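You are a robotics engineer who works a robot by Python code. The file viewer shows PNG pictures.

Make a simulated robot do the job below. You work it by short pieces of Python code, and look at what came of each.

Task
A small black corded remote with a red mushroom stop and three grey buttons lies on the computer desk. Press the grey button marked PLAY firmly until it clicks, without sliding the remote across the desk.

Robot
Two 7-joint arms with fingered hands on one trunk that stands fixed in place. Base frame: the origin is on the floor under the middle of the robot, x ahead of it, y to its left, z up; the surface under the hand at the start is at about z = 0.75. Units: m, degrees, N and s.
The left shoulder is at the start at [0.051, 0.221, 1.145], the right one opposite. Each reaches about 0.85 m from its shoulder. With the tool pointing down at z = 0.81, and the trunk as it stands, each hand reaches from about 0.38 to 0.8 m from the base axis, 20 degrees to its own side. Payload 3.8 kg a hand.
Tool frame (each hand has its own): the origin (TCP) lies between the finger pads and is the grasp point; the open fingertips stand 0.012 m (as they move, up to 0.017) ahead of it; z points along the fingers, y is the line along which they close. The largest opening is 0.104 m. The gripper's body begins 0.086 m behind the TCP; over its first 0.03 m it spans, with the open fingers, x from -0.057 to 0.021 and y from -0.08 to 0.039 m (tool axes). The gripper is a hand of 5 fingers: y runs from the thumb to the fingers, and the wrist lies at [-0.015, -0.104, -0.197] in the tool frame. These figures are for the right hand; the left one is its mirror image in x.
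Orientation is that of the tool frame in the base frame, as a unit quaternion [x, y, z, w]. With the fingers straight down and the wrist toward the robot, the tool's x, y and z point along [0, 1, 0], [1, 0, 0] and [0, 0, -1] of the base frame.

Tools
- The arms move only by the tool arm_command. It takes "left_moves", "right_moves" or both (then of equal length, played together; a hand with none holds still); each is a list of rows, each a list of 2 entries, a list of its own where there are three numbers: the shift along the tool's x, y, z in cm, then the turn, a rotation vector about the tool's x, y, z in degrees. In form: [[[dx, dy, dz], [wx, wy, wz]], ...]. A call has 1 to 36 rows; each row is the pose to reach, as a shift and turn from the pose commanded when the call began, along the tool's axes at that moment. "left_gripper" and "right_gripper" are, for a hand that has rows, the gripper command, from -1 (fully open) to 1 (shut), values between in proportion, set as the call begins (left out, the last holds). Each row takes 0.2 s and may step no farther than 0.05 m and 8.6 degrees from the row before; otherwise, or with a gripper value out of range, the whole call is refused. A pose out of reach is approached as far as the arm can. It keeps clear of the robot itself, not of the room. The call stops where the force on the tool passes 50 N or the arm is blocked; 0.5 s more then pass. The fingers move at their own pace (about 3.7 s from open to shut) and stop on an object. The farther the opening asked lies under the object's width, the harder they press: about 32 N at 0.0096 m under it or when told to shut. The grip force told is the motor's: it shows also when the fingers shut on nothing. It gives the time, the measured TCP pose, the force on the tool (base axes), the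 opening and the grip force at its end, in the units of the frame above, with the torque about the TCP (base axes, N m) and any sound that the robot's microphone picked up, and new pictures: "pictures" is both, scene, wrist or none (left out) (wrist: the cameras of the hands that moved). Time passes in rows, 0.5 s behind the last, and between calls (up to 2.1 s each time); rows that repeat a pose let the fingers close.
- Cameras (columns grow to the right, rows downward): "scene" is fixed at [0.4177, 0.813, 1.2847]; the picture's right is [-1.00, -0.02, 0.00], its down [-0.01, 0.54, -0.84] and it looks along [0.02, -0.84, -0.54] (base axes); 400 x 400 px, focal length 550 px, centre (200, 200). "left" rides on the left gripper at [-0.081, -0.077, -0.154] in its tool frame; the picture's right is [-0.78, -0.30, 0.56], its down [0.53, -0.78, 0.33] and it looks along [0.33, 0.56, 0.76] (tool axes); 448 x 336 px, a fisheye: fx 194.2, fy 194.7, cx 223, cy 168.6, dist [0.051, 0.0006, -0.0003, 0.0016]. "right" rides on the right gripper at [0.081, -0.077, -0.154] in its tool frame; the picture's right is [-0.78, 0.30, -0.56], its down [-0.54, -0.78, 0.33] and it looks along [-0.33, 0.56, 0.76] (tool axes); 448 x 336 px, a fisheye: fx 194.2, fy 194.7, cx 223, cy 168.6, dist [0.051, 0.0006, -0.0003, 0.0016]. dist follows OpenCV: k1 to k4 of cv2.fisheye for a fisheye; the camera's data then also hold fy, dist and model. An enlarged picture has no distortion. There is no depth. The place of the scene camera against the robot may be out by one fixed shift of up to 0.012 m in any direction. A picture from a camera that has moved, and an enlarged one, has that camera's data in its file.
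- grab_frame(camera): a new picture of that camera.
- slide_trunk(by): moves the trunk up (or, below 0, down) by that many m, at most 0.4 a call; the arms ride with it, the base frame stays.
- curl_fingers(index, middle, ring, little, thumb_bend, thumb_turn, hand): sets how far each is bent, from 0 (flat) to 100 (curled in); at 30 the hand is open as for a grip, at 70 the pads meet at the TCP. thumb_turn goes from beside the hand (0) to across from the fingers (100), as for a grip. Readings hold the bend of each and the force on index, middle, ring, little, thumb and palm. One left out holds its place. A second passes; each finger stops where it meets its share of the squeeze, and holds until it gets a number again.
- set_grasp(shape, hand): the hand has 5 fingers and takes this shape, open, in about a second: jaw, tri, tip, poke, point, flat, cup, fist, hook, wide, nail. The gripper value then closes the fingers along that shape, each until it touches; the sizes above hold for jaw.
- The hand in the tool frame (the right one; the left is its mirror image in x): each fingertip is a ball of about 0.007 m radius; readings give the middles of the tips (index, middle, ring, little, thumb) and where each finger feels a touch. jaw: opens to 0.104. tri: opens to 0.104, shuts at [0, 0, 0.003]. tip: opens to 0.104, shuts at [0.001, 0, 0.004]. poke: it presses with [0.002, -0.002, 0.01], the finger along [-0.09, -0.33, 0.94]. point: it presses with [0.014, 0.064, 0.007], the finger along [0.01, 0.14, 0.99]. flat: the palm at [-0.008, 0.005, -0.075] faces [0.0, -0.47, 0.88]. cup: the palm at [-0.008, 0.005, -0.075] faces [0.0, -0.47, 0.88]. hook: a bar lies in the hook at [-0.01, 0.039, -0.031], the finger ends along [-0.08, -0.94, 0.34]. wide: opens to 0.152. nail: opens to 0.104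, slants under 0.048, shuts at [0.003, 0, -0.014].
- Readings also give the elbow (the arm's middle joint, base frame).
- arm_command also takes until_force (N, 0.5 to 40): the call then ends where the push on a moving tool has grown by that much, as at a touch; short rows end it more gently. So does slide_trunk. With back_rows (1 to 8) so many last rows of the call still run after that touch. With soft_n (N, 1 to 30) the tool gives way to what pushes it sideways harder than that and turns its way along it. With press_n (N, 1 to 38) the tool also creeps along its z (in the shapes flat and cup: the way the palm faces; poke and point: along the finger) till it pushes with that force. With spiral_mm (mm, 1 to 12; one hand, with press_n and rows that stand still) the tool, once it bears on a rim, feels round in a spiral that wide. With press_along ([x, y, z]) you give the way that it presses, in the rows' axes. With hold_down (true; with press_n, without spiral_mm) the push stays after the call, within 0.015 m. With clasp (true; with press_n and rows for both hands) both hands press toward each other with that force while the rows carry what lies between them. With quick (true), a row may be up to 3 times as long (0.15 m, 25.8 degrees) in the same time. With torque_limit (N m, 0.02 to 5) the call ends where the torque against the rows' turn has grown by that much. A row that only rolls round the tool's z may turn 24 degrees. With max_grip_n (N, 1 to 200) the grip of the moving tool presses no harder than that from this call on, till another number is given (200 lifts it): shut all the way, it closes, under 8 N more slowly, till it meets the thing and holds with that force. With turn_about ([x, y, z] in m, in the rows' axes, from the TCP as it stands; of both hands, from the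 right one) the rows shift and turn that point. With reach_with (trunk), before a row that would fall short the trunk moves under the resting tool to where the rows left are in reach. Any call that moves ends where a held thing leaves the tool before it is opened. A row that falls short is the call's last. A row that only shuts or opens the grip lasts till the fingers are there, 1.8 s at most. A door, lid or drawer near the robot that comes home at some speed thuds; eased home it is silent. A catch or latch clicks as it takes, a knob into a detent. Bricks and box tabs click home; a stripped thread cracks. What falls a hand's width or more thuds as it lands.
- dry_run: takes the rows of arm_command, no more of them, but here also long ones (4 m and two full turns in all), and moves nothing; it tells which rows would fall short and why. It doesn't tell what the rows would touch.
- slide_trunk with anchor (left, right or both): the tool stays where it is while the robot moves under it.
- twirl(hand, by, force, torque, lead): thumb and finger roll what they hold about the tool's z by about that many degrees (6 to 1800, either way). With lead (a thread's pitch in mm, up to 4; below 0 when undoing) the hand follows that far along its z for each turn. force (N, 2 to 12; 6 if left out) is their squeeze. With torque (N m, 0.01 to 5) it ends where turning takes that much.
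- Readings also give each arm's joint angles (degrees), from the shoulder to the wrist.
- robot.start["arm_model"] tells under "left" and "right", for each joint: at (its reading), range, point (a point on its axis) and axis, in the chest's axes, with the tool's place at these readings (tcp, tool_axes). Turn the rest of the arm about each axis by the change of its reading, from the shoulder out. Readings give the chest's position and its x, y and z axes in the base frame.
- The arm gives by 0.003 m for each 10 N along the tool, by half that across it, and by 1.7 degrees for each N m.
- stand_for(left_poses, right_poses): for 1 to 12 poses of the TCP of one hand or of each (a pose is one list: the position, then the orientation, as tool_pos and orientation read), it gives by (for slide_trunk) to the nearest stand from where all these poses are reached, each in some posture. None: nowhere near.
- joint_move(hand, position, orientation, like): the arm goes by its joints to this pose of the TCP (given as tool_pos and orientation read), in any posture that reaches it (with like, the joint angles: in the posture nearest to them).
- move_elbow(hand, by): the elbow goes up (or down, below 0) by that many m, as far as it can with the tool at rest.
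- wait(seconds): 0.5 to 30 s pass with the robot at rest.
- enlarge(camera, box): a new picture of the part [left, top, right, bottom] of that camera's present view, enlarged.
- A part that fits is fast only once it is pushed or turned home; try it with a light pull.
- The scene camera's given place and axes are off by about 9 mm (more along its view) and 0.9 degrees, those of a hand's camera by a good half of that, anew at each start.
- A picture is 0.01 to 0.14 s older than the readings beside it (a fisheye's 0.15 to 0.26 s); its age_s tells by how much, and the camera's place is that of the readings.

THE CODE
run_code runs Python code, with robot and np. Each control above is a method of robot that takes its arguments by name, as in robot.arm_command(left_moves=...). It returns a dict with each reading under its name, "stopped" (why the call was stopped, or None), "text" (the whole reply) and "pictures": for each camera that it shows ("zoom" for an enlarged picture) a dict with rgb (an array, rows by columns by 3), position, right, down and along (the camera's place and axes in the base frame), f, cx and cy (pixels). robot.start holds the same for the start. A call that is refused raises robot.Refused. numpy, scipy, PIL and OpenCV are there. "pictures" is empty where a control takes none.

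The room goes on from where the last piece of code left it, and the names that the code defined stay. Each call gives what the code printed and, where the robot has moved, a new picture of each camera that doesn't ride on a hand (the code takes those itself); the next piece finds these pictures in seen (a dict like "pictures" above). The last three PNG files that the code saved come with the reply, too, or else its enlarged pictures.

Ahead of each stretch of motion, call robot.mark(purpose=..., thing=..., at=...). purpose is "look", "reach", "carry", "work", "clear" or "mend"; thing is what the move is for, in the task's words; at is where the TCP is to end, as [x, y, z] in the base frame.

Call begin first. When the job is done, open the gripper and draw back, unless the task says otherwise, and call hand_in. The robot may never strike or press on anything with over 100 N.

Request:
begin()

```text
The code runs in /workdir/runs/start0.
clock: 0.0
left_tool_pos: [0.3853, 0.4546, 1.0111]
left_orientation: [0.707, 0.707, 0.0, 0.0]
left_contact_force: [0.5, 0.7, -0.3]
left_ft_torque: [0.0, -0.01, 0.02]
left_opening: 0.1037
left_grasp_force: 0.0
left_shape: jaw
left_bend: [30.0, 30.0, 30.0, 30.0, 30.0, 97.0]
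left_finger forces: [0.1, 0.0, 0.1, 0.1, 0.0, 0.0]
left_fingertips: [[-0.0056, 0.0582, 0.0032], [0.0115, 0.0582, 0.004], [0.0273, 0.0603, 0.0004], [0.043, 0.0576, -0.0192], [0.0004, -0.0584, 0.0023]]
left_joint angles: [8.4, 45.3, 43.7, 124.0, 59.4, -106.4, -0.2]
left_elbow: [0.0752, 0.4424, 0.9557]
right_tool_pos: [0.5811, 0.0387, 1.0231]
right_orientation: [0.707, 0.707, 0.0, 0.0]
right_contact_force: [-0.1, 0.7, 1.1]
right_ft_torque: [0.01, -0.01, -0.01]
right_opening: 0.1037
right_grasp_force: 0.0
right_shape: jaw
right_bend: [30.0, 30.0, 30.0, 30.0, 30.0, 97.0]
right_finger forces: [0.0, 0.0, 0.0, 0.0, 0.1, 0.0]
right_fingertips: [[0.0063, 0.0578, 0.0029], [-0.0105, 0.0587, 0.0039], [-0.0282, 0.0588, -0.0002], [-0.0437, 0.0572, -0.0189], [0.0003, -0.0596, 0.0018]]
right_joint angles: [102.6, 15.4, -83.1, 85.0, -121.1, 85.1, -111.0]
right_elbow: [0.3401, -0.2693, 1.1705]
trunk travel left (down, up): [-0.224, 0.233]
chest position: [0.0123, -0.0006, 1.1497]
chest axes: [[0.9897, 0.0002, -0.1428], [-0.0002, 1.0, -0.0001], [0.1428, 0.0001, 0.9897]]
at 0 s; pictures: scene
```

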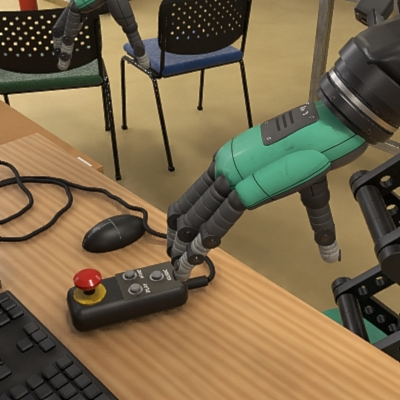

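```python
from PIL import Image
import cv2
print(robot.start.keys())
print(robot.start['arm_model'])
z=robot.enlarge(camera='scene',box=[55,240,205,350])
p=z['pictures']['zoom']
print({k:v for k,v in p.items() if k!='rgb'},p['rgb'].shape)
Image.fromarray(p['rgb']).save('z1.png')
Z1=p
l=robot.grab_frame(camera='left')['pictures']['left']
r=robot.grab_frame(camera='right')['pictures']['right']
print({k:v for k,v in l.items() if k!='rgb'})
print({k:v for k,v in r.items() if k!='rgb'})
Image.fromarray(l['rgb']).resize((896,672),Image.LANCZOS).save('l.png')
Image.fromarray(r['rgb']).resize((896,672),Image.LANCZOS).save('r.png')
```

```text
dict_keys(['stopped', 'text', 'clock', 'left_tool_pos', 'left_orientation', 'left_contact_force', 'left_ft_torque', 'left_opening', 'left_grasp_force', 'left_shape', 'left_bend', 'left_finger forces', 'left_fingertips', 'left_joint angles', 'left_elbow', 'right_tool_pos', 'right_orientation', 'right_contact_force', 'right_ft_torque', 'right_opening', 'right_grasp_force', 'right_shape', 'right_bend', 'right_finger forces', 'right_fingertips', 'right_joint angles', 'right_elbow', 'trunk travel left (down, up)', 'chest position', 'chest axes', 'pictures', 'arm_model'])
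{'left': {'at': [8.4, 45.32, 43.68, 124.04, 59.39, -106.4, -0.24], 'range': [[-66.0, 170.0], [-23.0, 147.0], [-147.0, 147.0], [2.0, 144.0], [-164.0, 164.0], [-115.0, 115.0], [-172.0, 172.0]], 'point': [[0.0397, 0.1519, 0.0002], [0.0397, 0.221, 0.0003], [0.0487, 0.2833, -0.0607], [0.0888, 0.443, -0.1853], [0.1519, 0.4689, -0.1003], [0.258, 0.4699, 0.0959], [0.297, 0.4698, 0.0571]], 'axis': [[0.0, -1.0, -0.0001], [0.9892, 0.0, 0.1463], [-0.1028, -0.7111, 0.6955], [0.7584, -0.5085, -0.4078], [-0.4758, -0.0043, -0.8795], [0.0027, -1.0, 0.0034], [-0.7094, 0.0005, 0.7048]], 'slides': [False, False, False, False, False, False, False], 'tcp': [0.3894, 0.4548, -0.0845], 'tool_axes': [[0.0002, 1.0, -0.0004], [0.9898, -0.0001, 0.1424], [0.1424, -0.0005, -0.9898]]}, 'right': {'at': [102.56, 15.35, -83.06, 84.98, -121.07, 85.1, -110.99], 'range': [[-66.0, 170.0], [-23.0, 147.0], [-147.0, 147.0], [2.0, 144.0], [-164.0, 164.0], [-115.0, 115.0], [-172.0, 172.0]], 'point': [[0.0397, -0.1522, 0.0002], [0.0397, -0.2212, 0.0002], [0.1222, -0.2444, 0.0186], [0.3213, -0.2702, 0.0667], [0.3812, -0.1829, 0.0927], [0.4507, 0.0246, 0.1358], [0.4897, 0.0246, 0.097]], 'axis': [[0.0, -1.0, -0.0001], [0.2178, 0.0001, -0.976], [0.9412, -0.2648, 0.21], [-0.2474, -0.1167, 0.9619], [0.3117, 0.9304, 0.1931], [-0.6581, 0.3579, -0.6624], [0.7095, 0.0003, -0.7047]], 'slides': [False, False, False, False, False, False, False], 'tcp': [0.5822, 0.0397, -0.0446], 'tool_axes': [[-0.0005, 1.0, -0.0001], [0.9898, 0.0005, 0.1425], [0.1425, 0.0, -0.9898]]}}
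{'position': array([0.4177, 0.813 , 1.2847]), 'right': array([-0.9998, -0.0185,  0.    ]), 'down': array([-0.0099,  0.5377, -0.8431]), 'along': array([ 0.0156, -0.8429, -0.5378]), 'f': 1465.3, 'cx': 386.7, 'cy': -53.3, 'age_s': 0.036} (400, 400, 3)
{'position': array([0.3079, 0.3744, 1.1659]), 'right': array([-0.2966, -0.7774, -0.5547]), 'down': array([-0.7771,  0.5341, -0.3331]), 'along': array([ 0.5551,  0.3323, -0.7624]), 'f': 194.2, 'cx': 223.0, 'cy': 168.6, 'fy': 194.7, 'dist': array([ 0.051 ,  0.0006, -0.0003,  0.0016]), 'model': 'fisheye', 'age_s': 0.192}
{'position': array([0.5045, 0.1221, 1.1765]), 'right': array([ 0.2964, -0.7765,  0.556 ]), 'down': array([-0.7761, -0.5351, -0.3336]), 'along': array([ 0.5566, -0.3327, -0.7613]), 'f': 194.2, 'cx': 223.0, 'cy': 168.6, 'fy': 194.7, 'dist': array([ 0.051 ,  0.0006, -0.0003,  0.0016]), 'model': 'fisheye', 'age_s': 0.184}
at 0 s; pictures: z1.png, l.png, r.png
```

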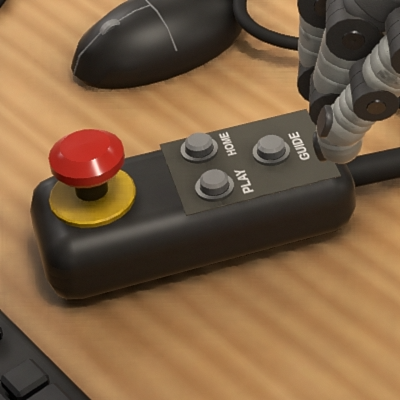

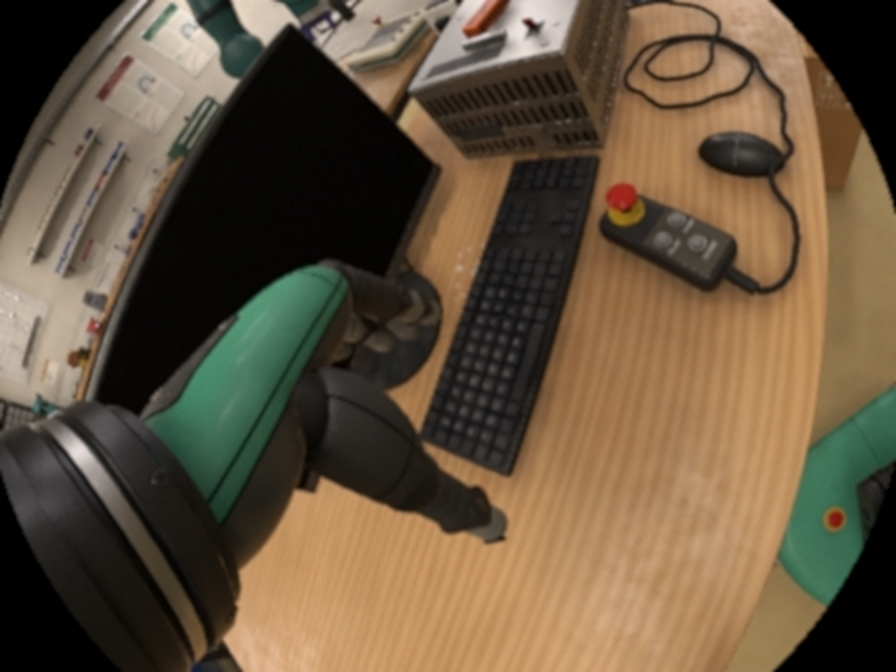

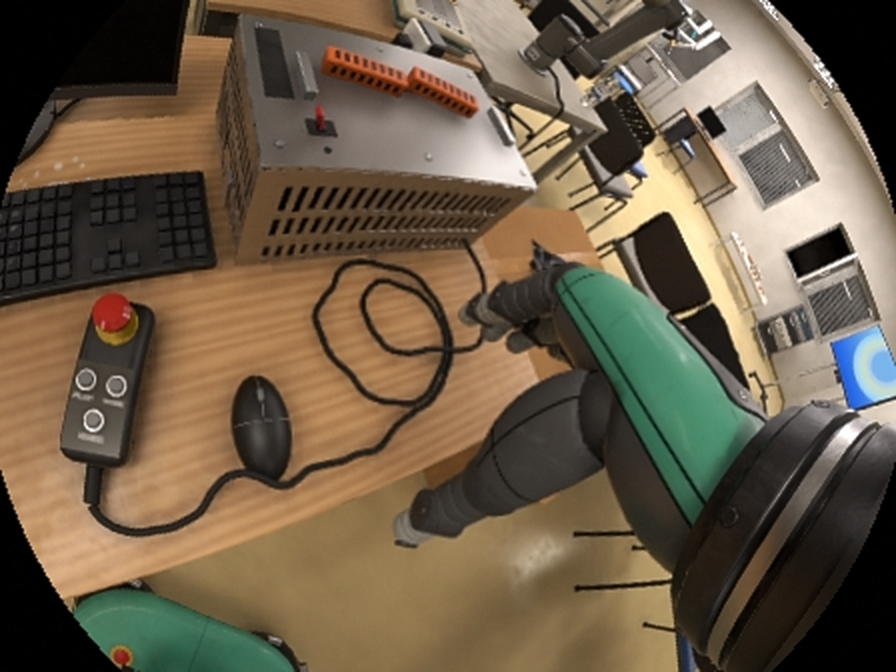

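```python
def zoom(cam,box,name):
    p=robot.enlarge(camera=cam,box=box)['pictures']['zoom']
    print(name,{k:v for k,v in p.items() if k!='rgb'},p['rgb'].shape)
    h,w=p['rgb'].shape[:2]
    Image.fromarray(p['rgb']).resize((w*2,h*2),Image.LANCZOS).save(name+'.png')
    return p
ZS=zoom('scene',[105,250,185,330],'zs')
ZL=zoom('left',[295,82,385,150],'zl')
ZR=zoom('right',[5,140,105,240],'zr')
```

```text
zs {'position': array([0.4177, 0.813 , 1.2847]), 'right': array([-0.9998, -0.0185,  0.    ]), 'down': array([-0.0099,  0.5377, -0.8431]), 'along': array([ 0.0156, -0.8429, -0.5378]), 'f': 2747.5, 'cx': 475.0, 'cy': -250.0, 'age_s': 0.036} (400, 400, 3)
zl {'position': array([0.3079, 0.3744, 1.1659]), 'right': array([-0.2966, -0.7774, -0.5547]), 'down': array([-0.7771,  0.5341, -0.3331]), 'along': array([ 0.5551,  0.3323, -0.7624]), 'f': 605.5, 'cx': -234.3, 'cy': 435.8, 'age_s': 0.192} (448, 448, 3)
zr {'position': array([0.5045, 0.1221, 1.1765]), 'right': array([ 0.2964, -0.7765,  0.556 ]), 'down': array([-0.7761, -0.5351, -0.3336]), 'along': array([ 0.5566, -0.3327, -0.7613]), 'f': 367.4, 'cx': 698.4, 'cy': 152.9, 'age_s': 0.184} (448, 448, 3)
at 0 s; pictures: zs.png, zl.png, zr.png
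```

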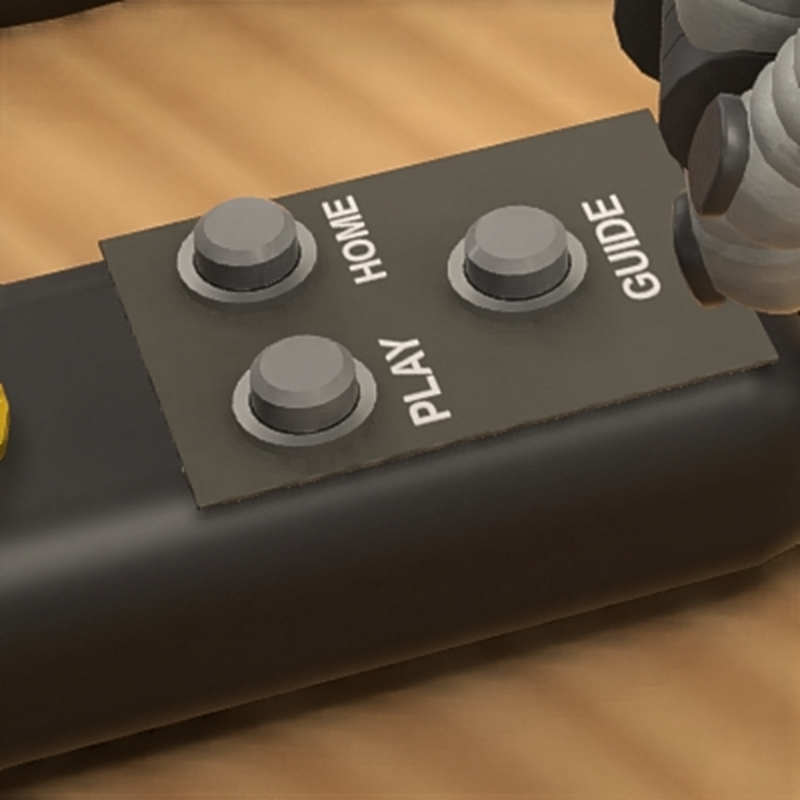

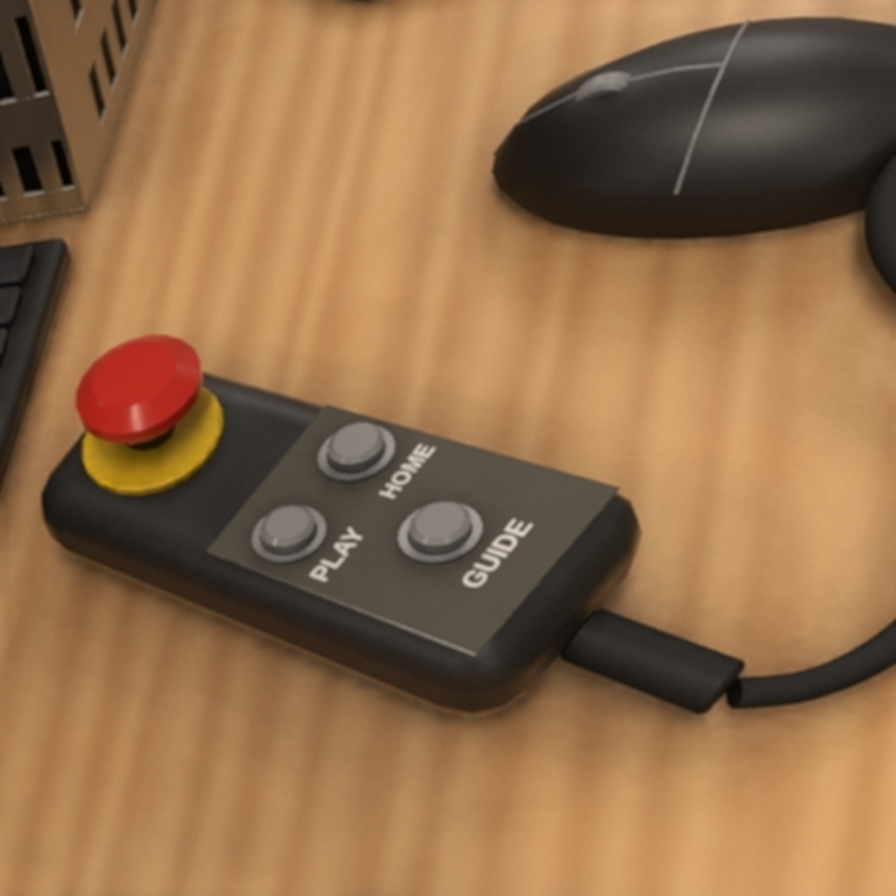

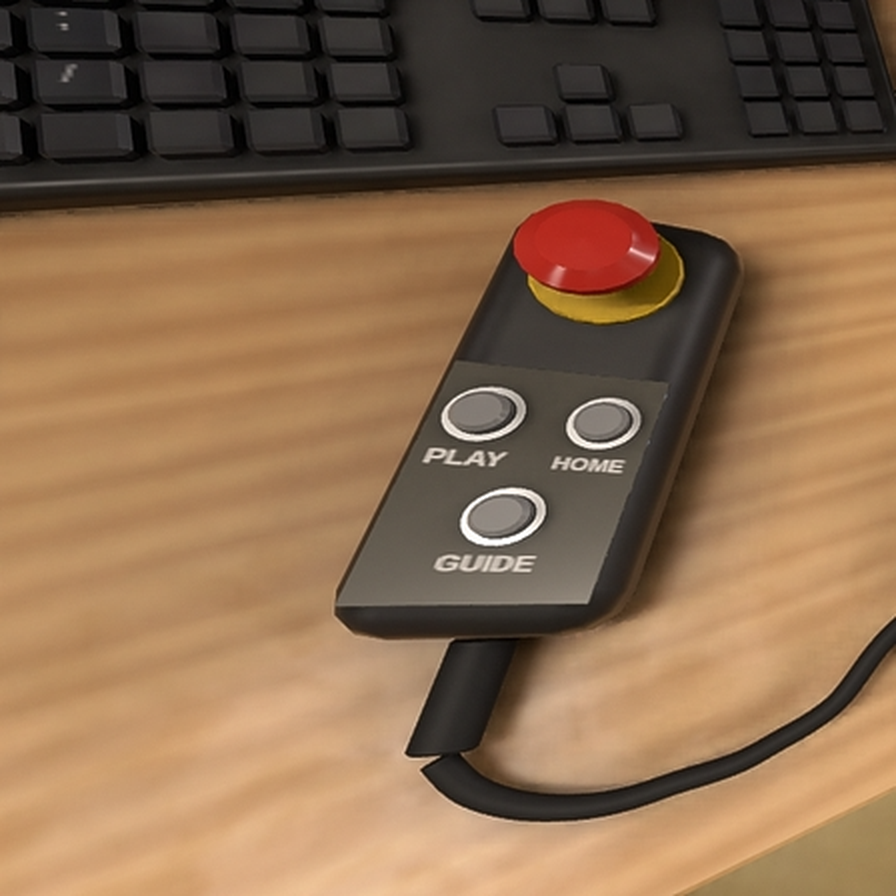

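```python
def ray(p,u,v,s=2):
    u=(u+0.5)/s-0.5; v=(v+0.5)/s-0.5
    d=p['along']+p['right']*(u-p['cx'])/p['f']+p['down']*(v-p['cy'])/p['f']
    return np.array(p['position']),d/np.linalg.norm(d)
def tri(rs):
    A=np.zeros((3,3));b=np.zeros(3)
    for o,d in rs:
        M=np.eye(3)-np.outer(d,d);A+=M;b+=M@o
    x=np.linalg.solve(A,b)
    return x,[np.round((np.eye(3)-np.outer(d,d))@(o-x)*1000,1) for o,d in rs]
pts={'play':[(303,364),(289,525),(476,412)],
'home':[(246,224),(357,443),(599,421)],
'guide':[(517,233),(441,522),(496,516)],
'c1':[(199,508),(208,551),(458,360)],
'c2':[(100,241),(328,405),(670,383)],
'c3':[(648,109),(618,487),(588,603)],
'c4':[(778,359),(474,654),(335,605)],
'stop':[None,(138,380),(582,238)]}
np.set_printoptions(precision=4,suppress=True,linewidth=150)
P={}
for k,v in pts.items():
    rs=[ray(p,*uv) for p,uv in zip((ZS,ZL,ZR),v) if uv]
    x,res=tri(rs);P[k]=x
    print(k,x,res, 'hands only',tri(rs[-2:])[0])
```

```text
play [0.5193 0.2636 0.7992] [array([-5.8,  0.1, -1.3]), array([2.2, 0.2, 1.2]), array([ 3.6, -0.3,  0.1])] hands only [0.5227 0.2634 0.7987]
home [0.5305 0.236  0.7996] [array([-6. , -0. , -1.3]), array([1.9, 0.3, 1. ]), array([ 4.1, -0.3,  0.2])] hands only [0.5343 0.2357 0.7984]
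guide [0.4937 0.2371 0.7992] [array([-6.3,  0. , -0.9]), array([2.4, 0.3, 1.1]), array([ 3.9, -0.4, -0.2])] hands only [0.4973 0.2368 0.7983]
c1 [0.5317 0.2821 0.7911] [array([-6.3,  0.3, -1.7]), array([ 2.3, -0.1,  1.4]), array([ 4. , -0.2,  0.2])] hands only [0.5354 0.2818 0.7908]
c2 [0.5521 0.2307 0.7922] [array([-6.2,  0.1, -1.7]), array([1.9, 0.2, 1.2]), array([ 4.3, -0.3,  0.5])] hands only [0.5561 0.2304 0.7913]
c3 [0.4789 0.2008 0.7914] [array([-6.8, -0.1, -0.6]), array([2.5, 0.5, 1. ]), array([ 4.3, -0.4, -0.3])] hands only [0.4829 0.2004 0.79  ]
c4 [0.4581 0.2525 0.7906] [array([-6.8,  0.1, -0.6]), array([3. , 0.2, 1.2]), array([ 3.8, -0.4, -0.5])] hands only [0.4619 0.2522 0.7899]
stop [0.5815 0.2719 0.8252] [array([-1.1, -0.8, -0.6]), array([1.1, 0.8, 0.6])] hands only [0.5815 0.2719 0.8252]
at 0 s; pictures: none, as the robot has not moved
```

```python
from scipy.spatial.transform import Rotation as Rot, Slerp
cmd_p=np.array(robot.start['left_tool_pos']); cmd_R=Rot.from_quat(robot.start['left_orientation'])
R0=Rot.from_matrix(np.array([[0,1,0],[1,0,0],[0,0,-1.]]).T)
fdir=np.array([-0.01,0.14,0.99]);fdir/=np.linalg.norm(fdir)
tip_t=np.array([-0.014,0.064,0.007])
a=R0.apply(fdir);ax=np.cross(a,[0,0,-1]);Rg=Rot.from_rotvec(ax/np.linalg.norm(ax)*np.arcsin(np.linalg.norm(ax)))*R0
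print(Rg.as_matrix(),Rg.apply(fdir))
play=np.array([0.522,0.2635,0.799])
def rows_to(p1,R1,n,p0=None,Ra=None):
    p0=cmd_p if p0 is None else p0; Ra=cmd_R if Ra is None else Ra
    rv=(Ra.inv()*R1).as_rotvec(degrees=True); d=Ra.inv().apply(p1-p0)*100
    out=[]
    for i in range(1,n+1):
        t=i/n; s=t*t*(3-2*t)
        out.append([(d*s).tolist(),(rv*s).tolist()])
    return out
hover=play+[0,0,0.03]-Rg.apply(tip_t)
print(hover)
rows=rows_to(hover,Rg,10)
print(robot.dry_run(left_moves=rows+rows_to(hover-[0,0,0.04],Rg,1))['text'])
```

```text
[[ 0.0007  0.9901 -0.14  ]
 [ 0.9999  0.0007  0.01  ]
 [ 0.01   -0.14   -0.9901]] [ 0. -0. -1.]
[0.4596 0.2774 0.845 ]
every row is in reach
left fingertips at the last pose, as now bent (base frame): [[0.516, 0.272, 0.794], [0.517, 0.289, 0.793], [0.519, 0.306, 0.797], [0.518, 0.32, 0.817], [0.4, 0.278, 0.812]]
at 0 s; pictures: scene
```

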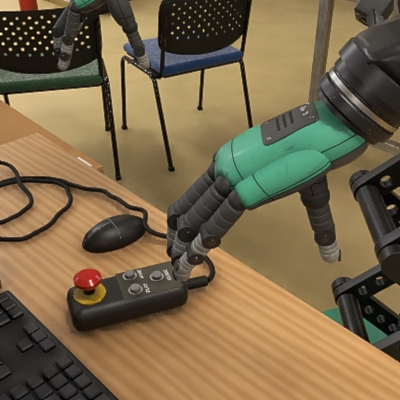

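```python
robot.mark(purpose='reach',thing='grey button marked PLAY',at=hover.tolist())
r=robot.set_grasp(shape='point',hand='left')
print(r['left_fingertips'],r['left_bend'])
r=robot.arm_command(left_moves=rows,pictures='wrist')
print(r['text'])
cmd_p=hover.copy();cmd_R=Rg
l=r['pictures']['left']
Image.fromarray(l['rgb']).resize((896,672),Image.LANCZOS).save('l.png')
```

```text
[[-0.0145, 0.0634, -0.0013], [0.0095, -0.008, -0.0546], [0.0254, -0.0099, -0.059], [0.0375, -0.0117, -0.0616], [-0.0178, 0.034, -0.0277]] [27.0, 98.0, 97.0, 96.0, 99.0, 60.0]
clock: 4.2
left_tool_pos: [0.4583, 0.2793, 0.8449]
left_orientation: [0.704, 0.706, -0.045, -0.053]
left_contact_force: [-0.1, 0.3, 0.3]
left_ft_torque: [-0.01, 0.0, 0.0]
left_opening: 0.0
left_grasp_force: 0.0
left_shape: point
left_bend: [29.0, 100.0, 100.0, 100.0, 99.0, 87.0]
left_finger forces: [0.1, 0.0, 0.0, 0.0, 0.0, 0.1]
left_fingertips: [[-0.0135, 0.0629, 0.0003], [0.0097, -0.0073, -0.0572], [0.0251, -0.0102, -0.063], [0.037, -0.0095, -0.0668], [-0.0182, 0.031, -0.0271]]
left_joint angles: [14.9, 45.2, -7.5, 122.5, 36.5, -88.0, 27.1]
left_elbow: [0.1009, 0.4276, 0.9403]
right_tool_pos: [0.5813, 0.0389, 1.0227]
right_orientation: [0.707, 0.707, 0.0, 0.0]
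right_contact_force: [-0.5, -0.9, 0.0]
right_ft_torque: [0.03, 0.0, 0.02]
right_opening: 0.1037
right_grasp_force: 0.0
right_shape: jaw
right_bend: [30.0, 30.0, 30.0, 30.0, 30.0, 97.0]
right_finger forces: [0.0, 0.0, 0.0, 0.0, 0.1, 0.0]
right_fingertips: [[0.0063, 0.0578, 0.0029], [-0.0105, 0.0587, 0.0039], [-0.0282, 0.0588, -0.0002], [-0.0437, 0.0572, -0.0189], [0.0003, -0.0596, 0.0018]]
right_joint angles: [102.5, 15.3, -83.1, 84.9, -121.1, 85.1, -111.0]
right_elbow: [0.3401, -0.2693, 1.1705]
left joints allow a turn about the tool's z of: [200.0, -50.0]
trunk travel left (down, up): [-0.224, 0.233]
chest position: [0.0123, -0.0006, 1.1496]
chest axes: [[0.9897, 0.0, -0.1428], [0.0, 1.0, -0.0001], [0.1428, 0.0001, 0.9897]]
at 4 s; pictures: scene, l.png
```

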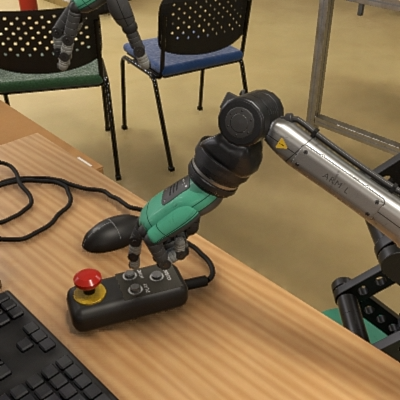

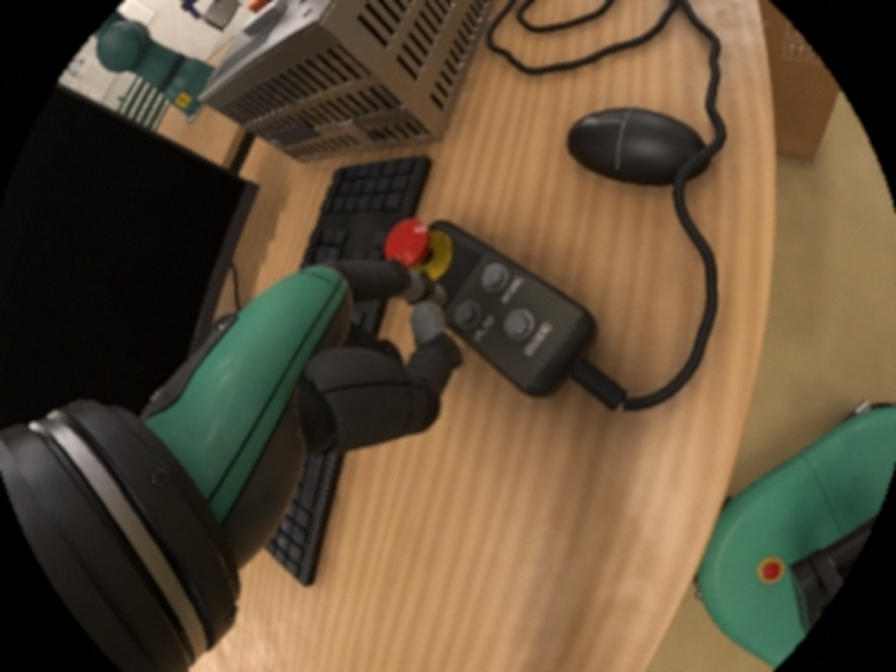

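```python
ZS2=zoom('scene',[100,238,170,308],'zs')
ZL2=zoom('left',[195,110,285,200],'zl')
ZR2=zoom('right',[10,155,80,225],'zr')
g=robot.grab_frame(camera='left');print(g['text'])
```

```text
zs {'position': array([0.4177, 0.813 , 1.2847]), 'right': array([-0.9998, -0.0185,  0.    ]), 'down': array([-0.0099,  0.5377, -0.8431]), 'along': array([ 0.0156, -0.8429, -0.5378]), 'f': 3140.0, 'cx': 571.4, 'cy': -217.1, 'age_s': 0.024} (400, 400, 3)
zl {'position': array([0.4037, 0.1974, 1.0056]), 'right': array([-0.3702, -0.7711, -0.5182]), 'down': array([-0.8164,  0.5362, -0.2146]), 'along': array([ 0.4433,  0.3435, -0.8279]), 'f': 921.2, 'cx': 136.9, 'cy': 293.5, 'age_s': 0.18} (448, 448, 3)
zr {'position': array([0.5047, 0.1222, 1.1761]), 'right': array([ 0.2965, -0.7764,  0.556 ]), 'down': array([-0.7761, -0.5352, -0.3335]), 'along': array([ 0.5566, -0.3327, -0.7613]), 'f': 504.8, 'cx': 888.8, 'cy': 133.7, 'age_s': 0.206} (448, 448, 3)
taken
at 4 s; pictures: zs.png, zl.png, zr.png
```

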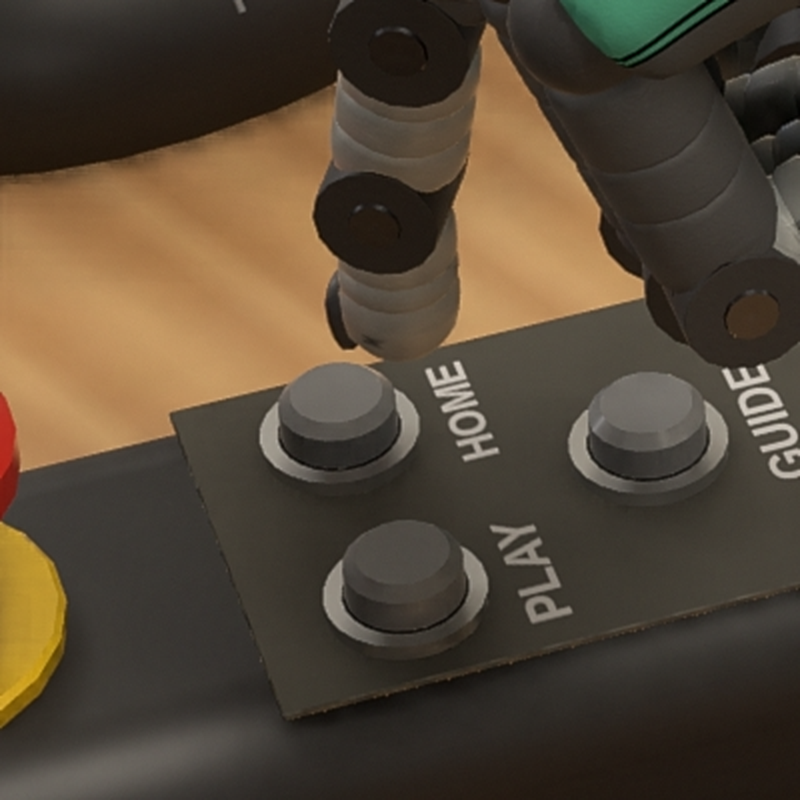

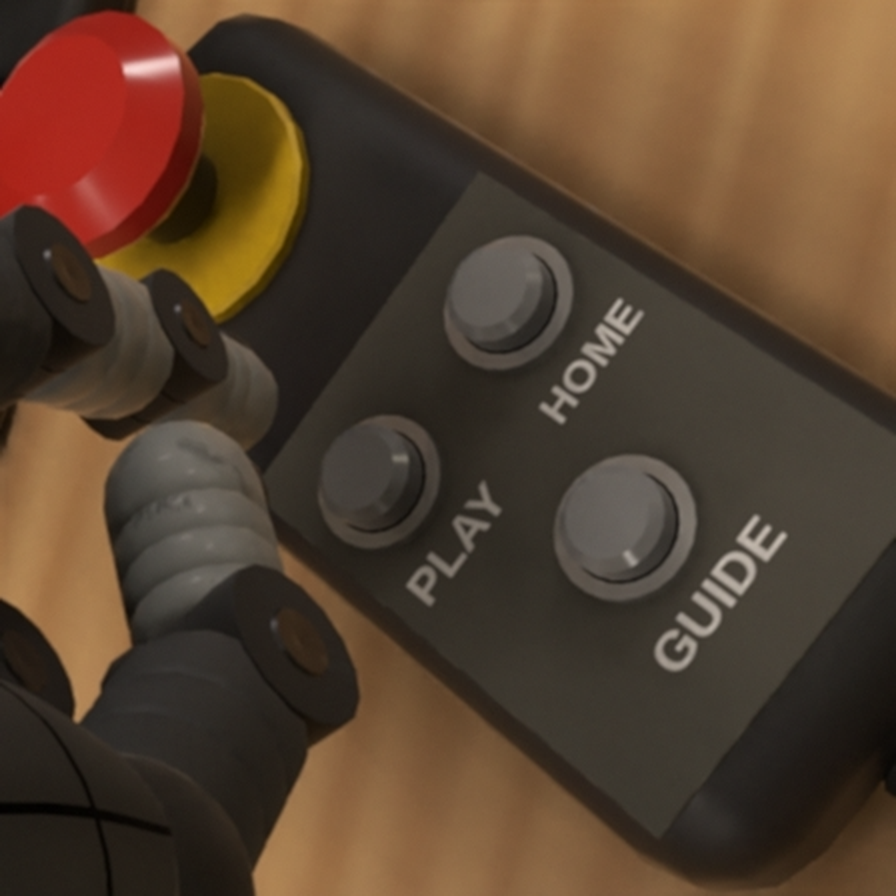

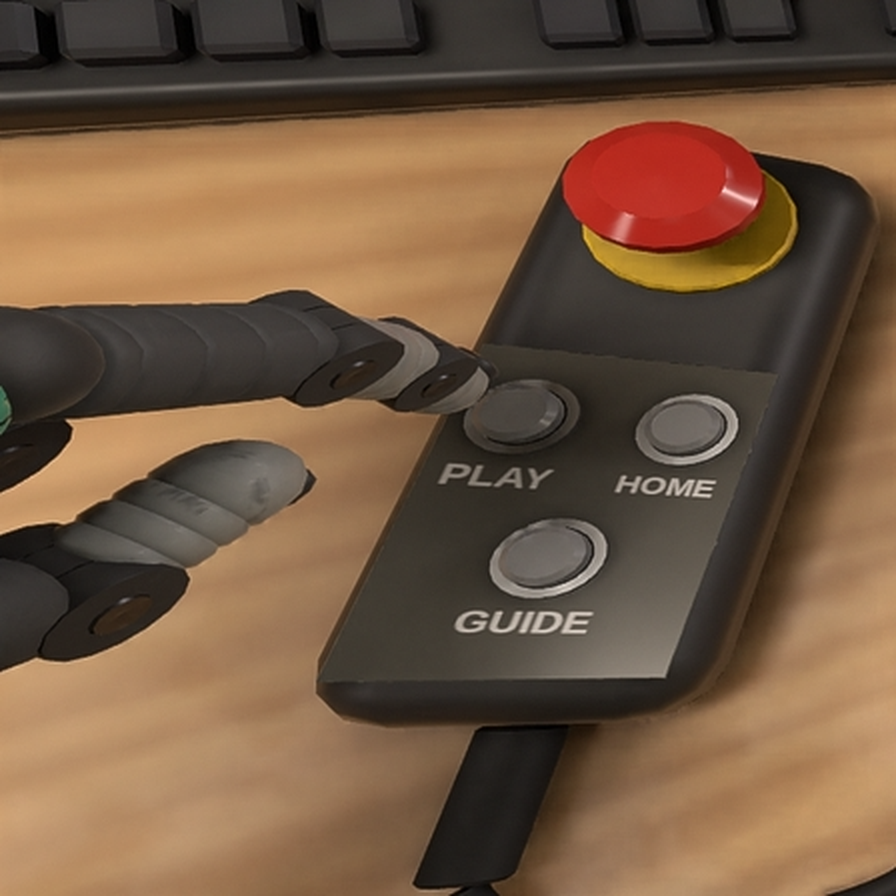

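```python
def proj(p,x,s=2):
    d=np.array(x)-p['position'];z=d@p['along']
    return np.array([(p['cx']+p['f']*(d@p['right'])/z+.5)*s-.5,(p['cy']+p['f']*(d@p['down'])/z+.5)*s-.5]), p['f']*0.007/z*s
pts={'play':[(404,552),(358,472),(510,413)],
'home':[(337,392),(488,294),(680,427)],
'guide':[(647,402),(608,518),(540,557)],
'tip':[(399,302),(213,396),(452,383)]}
Q={}
for k,v in pts.items():
    rs=[ray(p,*uv) for p,uv in zip((ZS2,ZL2,ZR2),v) if uv]
    x,res=tri(rs);Q[k]=x
    print(k,x,res,'hands',tri(rs[1:])[0])
print('diff',Q['play']-Q['tip'])
print('left-left',tri([ray(ZL,289,525),ray(ZL2,358,472)]))
Rm=Rot.from_quat(r['left_orientation']);tipk=np.array(r['left_tool_pos'])+Rm.apply(r['left_fingertips'][0])
print('kin tip',tipk,[proj(p,tipk) for p in (ZS2,ZL2,ZR2)])
print((Rm*Rg.inv()).as_rotvec(degrees=True))
print({k:v for k,v in g.items() if k!='pictures'})
print(ZL2['position']-Rm.apply([-0.081,-0.077,-0.154]), l['position']-Rm.apply([-0.081,-0.077,-0.154]), l['along'])
```

```text
play [0.5189 0.2641 0.7994] [array([-5.6,  0. , -1.1]), array([1.7, 0.6, 1.1]), array([ 3.9, -0.6, -0. ])] hands [0.5231 0.2655 0.7958]
home [0.53   0.2366 0.7998] [array([-5.4, -0.2, -0.9]), array([1. , 1.3, 0.9]), array([ 4.4, -1. ,  0. ])] hands [0.535  0.2384 0.7937]
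guide [0.4934 0.2375 0.7993] [array([-5.9, -0.2, -0.6]), array([1.8, 1.2, 1. ]), array([ 4.1, -1. , -0.4])] hands [0.4976 0.239  0.794 ]
tip [0.5177 0.263  0.8357] [array([-6. , -0. , -1.2]), array([1.4, 1.4, 1.5]), array([ 4.5, -1.3, -0.3])] hands [0.5225 0.2648 0.8317]
diff [ 0.0012  0.0011 -0.0363]
left-left (array([0.5202, 0.2643, 0.8019]), [array([0.3, 0. , 0.2]), array([-0.3, -0. , -0.2])])
kin tip [0.5206 0.266  0.8357] [(array([316.1113, 310.0632]), np.float64(62.43506227171585)), (array([204.5873, 398.3951]), np.float64(59.70492974672064)), (array([419.4207, 378.9246]), np.float64(32.1094778297737))]
[ 0.0853 -0.0979  0.1561]
{'stopped': None, 'text': 'taken', 'taken': ''}
[0.4585 0.2804 0.8434] [0.4585 0.2804 0.8434] [ 0.4433  0.3435 -0.8279]
at 4 s; pictures: none, as the robot has not moved
```

```python
def base_rows(ds):
    return [[(cmd_R.inv().apply(np.array(d))*100).tolist(),[0,0,0]] for d in ds]
cx,cy=0.0012,0.0009
ds=[[cx*min(1,z/20),cy*min(1,z/20),-z/1000] for z in [4,9,14,19,23,26,28]+list(np.arange(29,40.1,1.0))]
robot.mark(purpose='work',thing='grey button marked PLAY',at=(cmd_p+[cx,cy,-0.033]).tolist())
r=robot.arm_command(left_moves=base_rows(ds),until_force=8)
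print('\n'.join(t for t in r['text'].split('\n') if not t.startswith('right')));print(r['stopped'])
ZS3=zoom('scene',[100,238,170,308],'zs')
ZL3=zoom('left',[185,105,275,195],'zl')
ZR3=zoom('right',[10,155,80,225],'zr')
```

```text
clock: 8.7
left_tool_pos: [0.4608, 0.2786, 0.8096]
left_orientation: [0.706, 0.706, -0.041, -0.047]
left_contact_force: [0.2, -0.1, 2.1]
left_ft_torque: [-0.06, -0.17, -0.01]
left_opening: 0.0961
left_grasp_force: 0.0
left_shape: point
left_bend: [29.0, 100.0, 100.0, 100.0, 99.0, 87.0]
left_finger forces: [2.3, 0.0, 0.0, 0.0, 0.0, 0.1]
left_fingertips: [[-0.0139, 0.0613, 0.0002], [0.0097, -0.0073, -0.0572], [0.0251, -0.0102, -0.063], [0.037, -0.0095, -0.0668], [-0.0182, 0.031, -0.0271]]
left_touch: [[-0.0155, 0.0658, 0.006], -, -, -, -]
left_joint angles: [11.0, 44.3, -8.6, 120.3, 33.3, -81.7, 26.6]
left_elbow: [0.0919, 0.4219, 0.9355]
left joints allow a turn about the tool's z of: [200.0, -50.0]
trunk travel left (down, up): [-0.224, 0.233]
chest position: [0.0122, -0.0007, 1.1496]
chest axes: [[0.9898, -0.0001, -0.1427], [0.0001, 1.0, 0.0], [0.1427, 0.0, 0.9898]]
heard: click
stopped in row 19 (left hand): the force on the tool changed by as much as was asked; the commanded pose now lies on the row's line, as far along as the tool got
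stopped in row 19 (left hand): the force on the tool changed by as much as was asked; the commanded pose now lies on the row's line, as far along as the tool got
zs {'position': array([0.4177, 0.813 , 1.2847]), 'right': array([-0.9998, -0.0185,  0.    ]), 'down': array([-0.0099,  0.5377, -0.8431]), 'along': array([ 0.0156, -0.8429, -0.5378]), 'f': 3140.0, 'cx': 571.4, 'cy': -217.1, 'age_s': 0.019} (400, 400, 3)
zl {'position': array([0.4035, 0.1979, 0.9722]), 'right': array([-0.3624, -0.7737, -0.5196]), 'down': array([-0.8121,  0.5357, -0.2312]), 'along': array([ 0.4572,  0.3382, -0.8225]), 'f': 922.4, 'cx': 187.7, 'cy': 318.1, 'age_s': 0.209} (448, 448, 3)
zr {'position': array([0.5047, 0.122 , 1.1762]), 'right': array([ 0.2963, -0.7766,  0.5559]), 'down': array([-0.7763, -0.5349, -0.3335]), 'along': array([ 0.5564, -0.3328, -0.7613]), 'f': 504.8, 'cx': 888.8, 'cy': 133.7, 'age_s': 0.201} (448, 448, 3)
at 9 s; pictures: scene, zs.png, zl.png, zr.png
```

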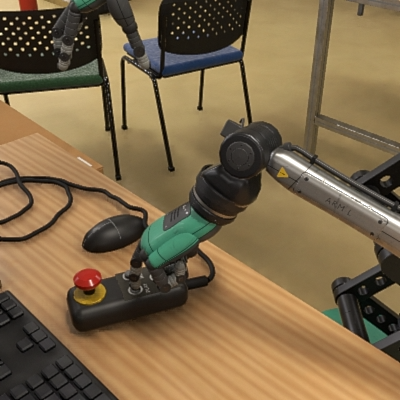

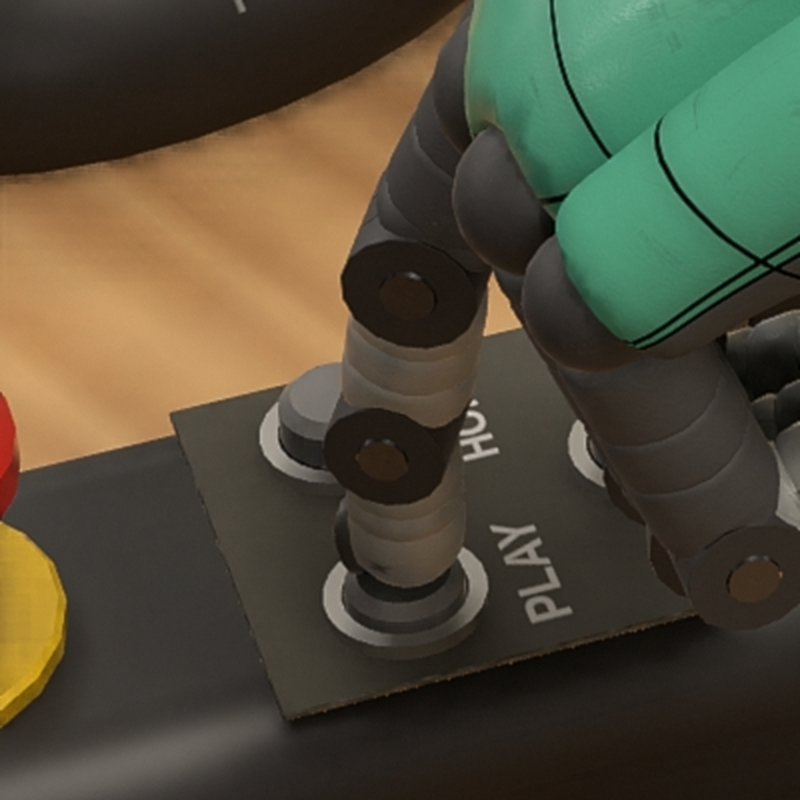

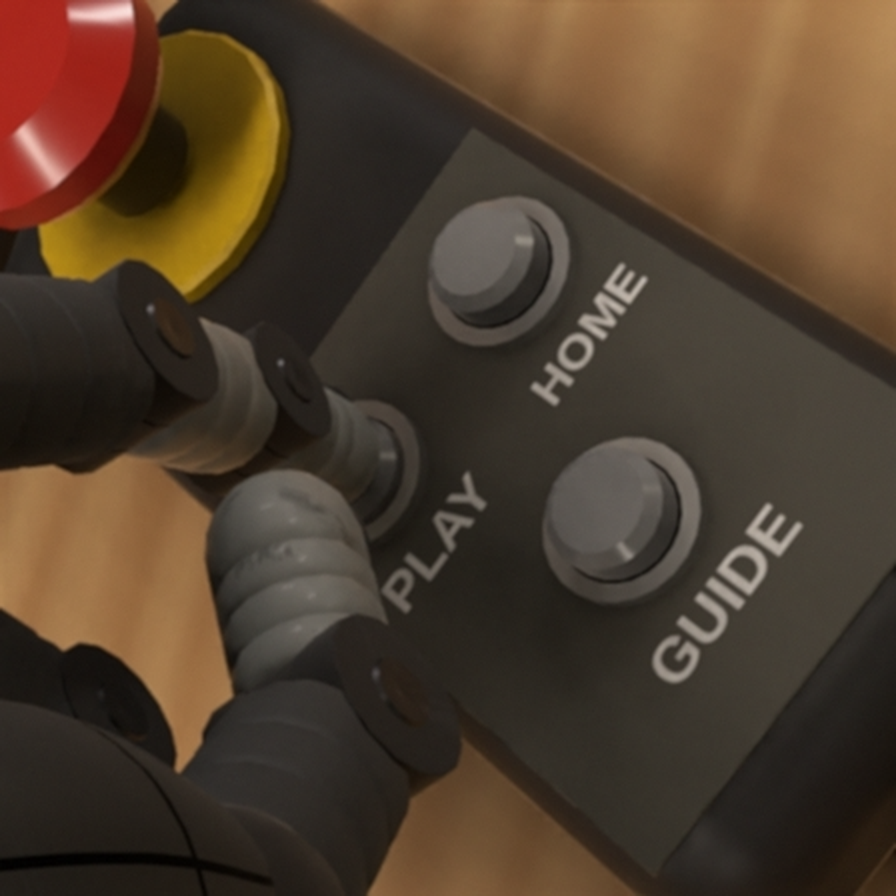

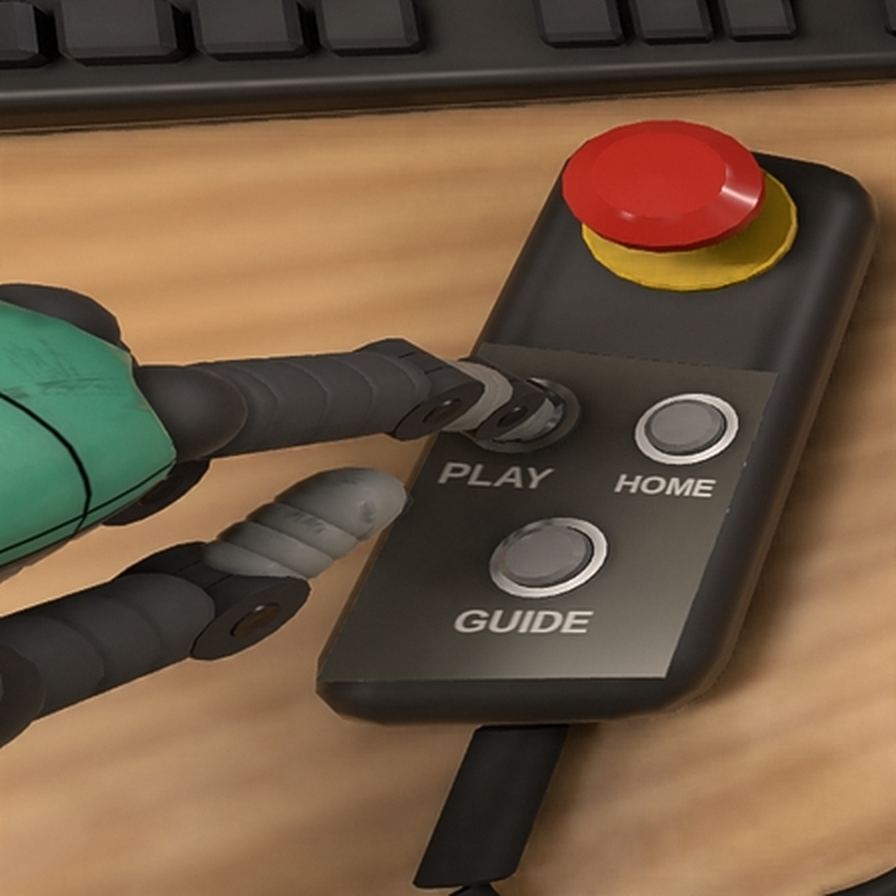

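```python
p_now=np.array(r['left_tool_pos'])
robot.mark(purpose='clear',thing='grey button marked PLAY',at=(p_now+[0,0,0.12]).tolist())
r=robot.arm_command(left_moves=base_rows([[0,0,z/1000] for z in [6,20,45,75,100,114,120]]),left_gripper=-1)
print('\n'.join(t for t in r['text'].split('\n') if not t.startswith('right')));print(r['stopped'])
Z4=zoom('scene',[55,240,205,350],'z4')
Image.fromarray(np.hstack([Z1['rgb'],Z4['rgb']])).save('z4.png')
ZS4=zoom('scene',[105,250,185,330],'zs')
```

```text
clock: 10.5
left_tool_pos: [0.4583, 0.2801, 0.9294]
left_orientation: [0.705, 0.706, -0.047, -0.053]
left_contact_force: [0.2, -1.0, -0.9]
left_ft_torque: [0.01, 0.01, 0.0]
left_opening: 0.0004
left_grasp_force: 0.1
left_shape: point
left_bend: [28.0, 100.0, 100.0, 100.0, 99.0, 87.0]
left_finger forces: [0.0, 0.0, 0.0, 0.1, 0.0, 0.0]
left_fingertips: [[-0.0135, 0.0632, -0.0004], [0.0097, -0.0073, -0.0572], [0.0251, -0.0102, -0.063], [0.037, -0.0095, -0.0668], [-0.0182, 0.031, -0.0271]]
left_joint angles: [26.5, 46.4, -5.5, 125.1, 44.4, -100.9, 28.4]
left_elbow: [0.1432, 0.433, 0.9626]
left joints allow a turn about the tool's z of: [200.0, -140.0]
trunk travel left (down, up): [-0.224, 0.233]
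chest position: [0.0123, -0.0006, 1.1496]
chest axes: [[0.9897, 0.0, -0.1428], [0.0, 1.0, -0.0001], [0.1428, 0.0001, 0.9897]]
None
z4 {'position': array([0.4177, 0.813 , 1.2847]), 'right': array([-0.9998, -0.0185,  0.    ]), 'down': array([-0.0099,  0.5377, -0.8431]), 'along': array([ 0.0156, -0.8429, -0.5378]), 'f': 1465.3, 'cx': 386.7, 'cy': -53.3, 'age_s': 0.024} (400, 400, 3)
zs {'position': array([0.4177, 0.813 , 1.2847]), 'right': array([-0.9998, -0.0185,  0.    ]), 'down': array([-0.0099,  0.5377, -0.8431]), 'along': array([ 0.0156, -0.8429, -0.5378]), 'f': 2747.5, 'cx': 475.0, 'cy': -250.0, 'age_s': 0.024} (400, 400, 3)
at 11 s; pictures: scene, z4.png, zs.png
```

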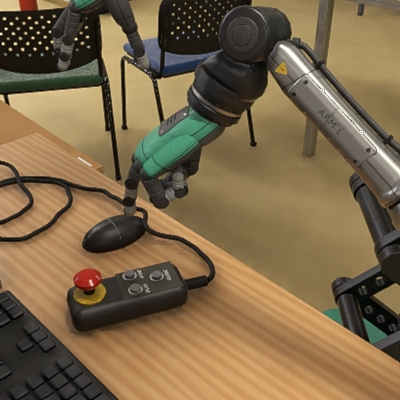

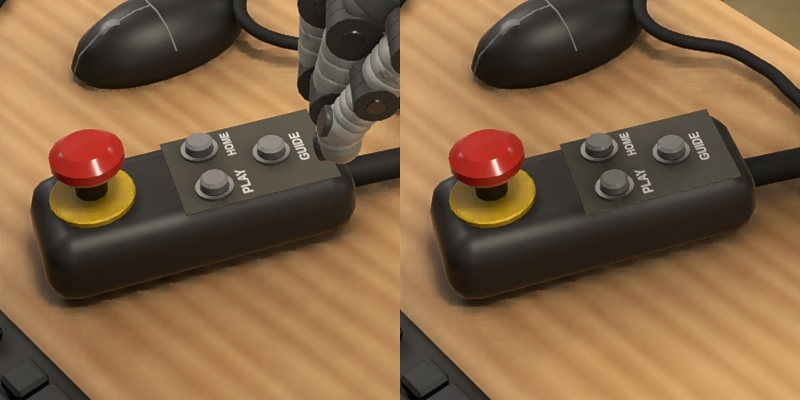

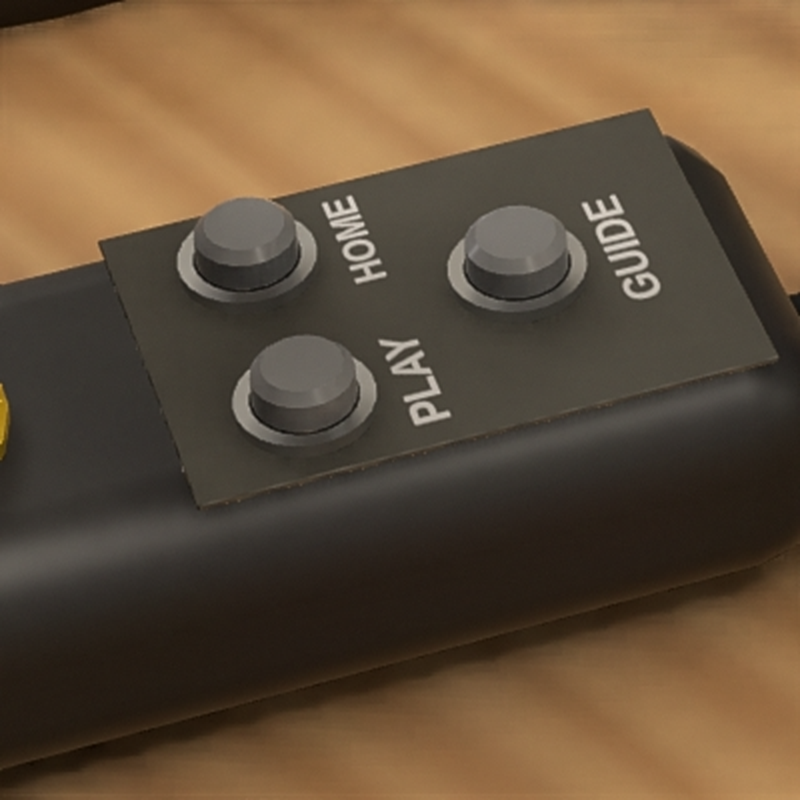

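```python
r=robot.set_grasp(shape='jaw',hand='left')
print(r['left_opening'],r['left_bend'],r['left_contact_force'],r['left_tool_pos'],r['stopped'])
```

```text
0.0973 [31.0, 33.0, 35.0, 39.0, 34.0, 96.0] [-0.5, 0.4, 0.1] [0.4585, 0.28, 0.9291] None
at 11 s; pictures: scene
```

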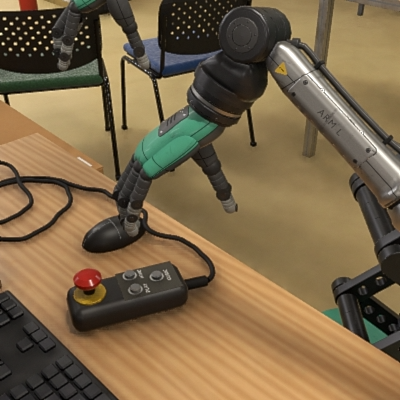

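Request:
hand_in()

```text
Handed in.
```

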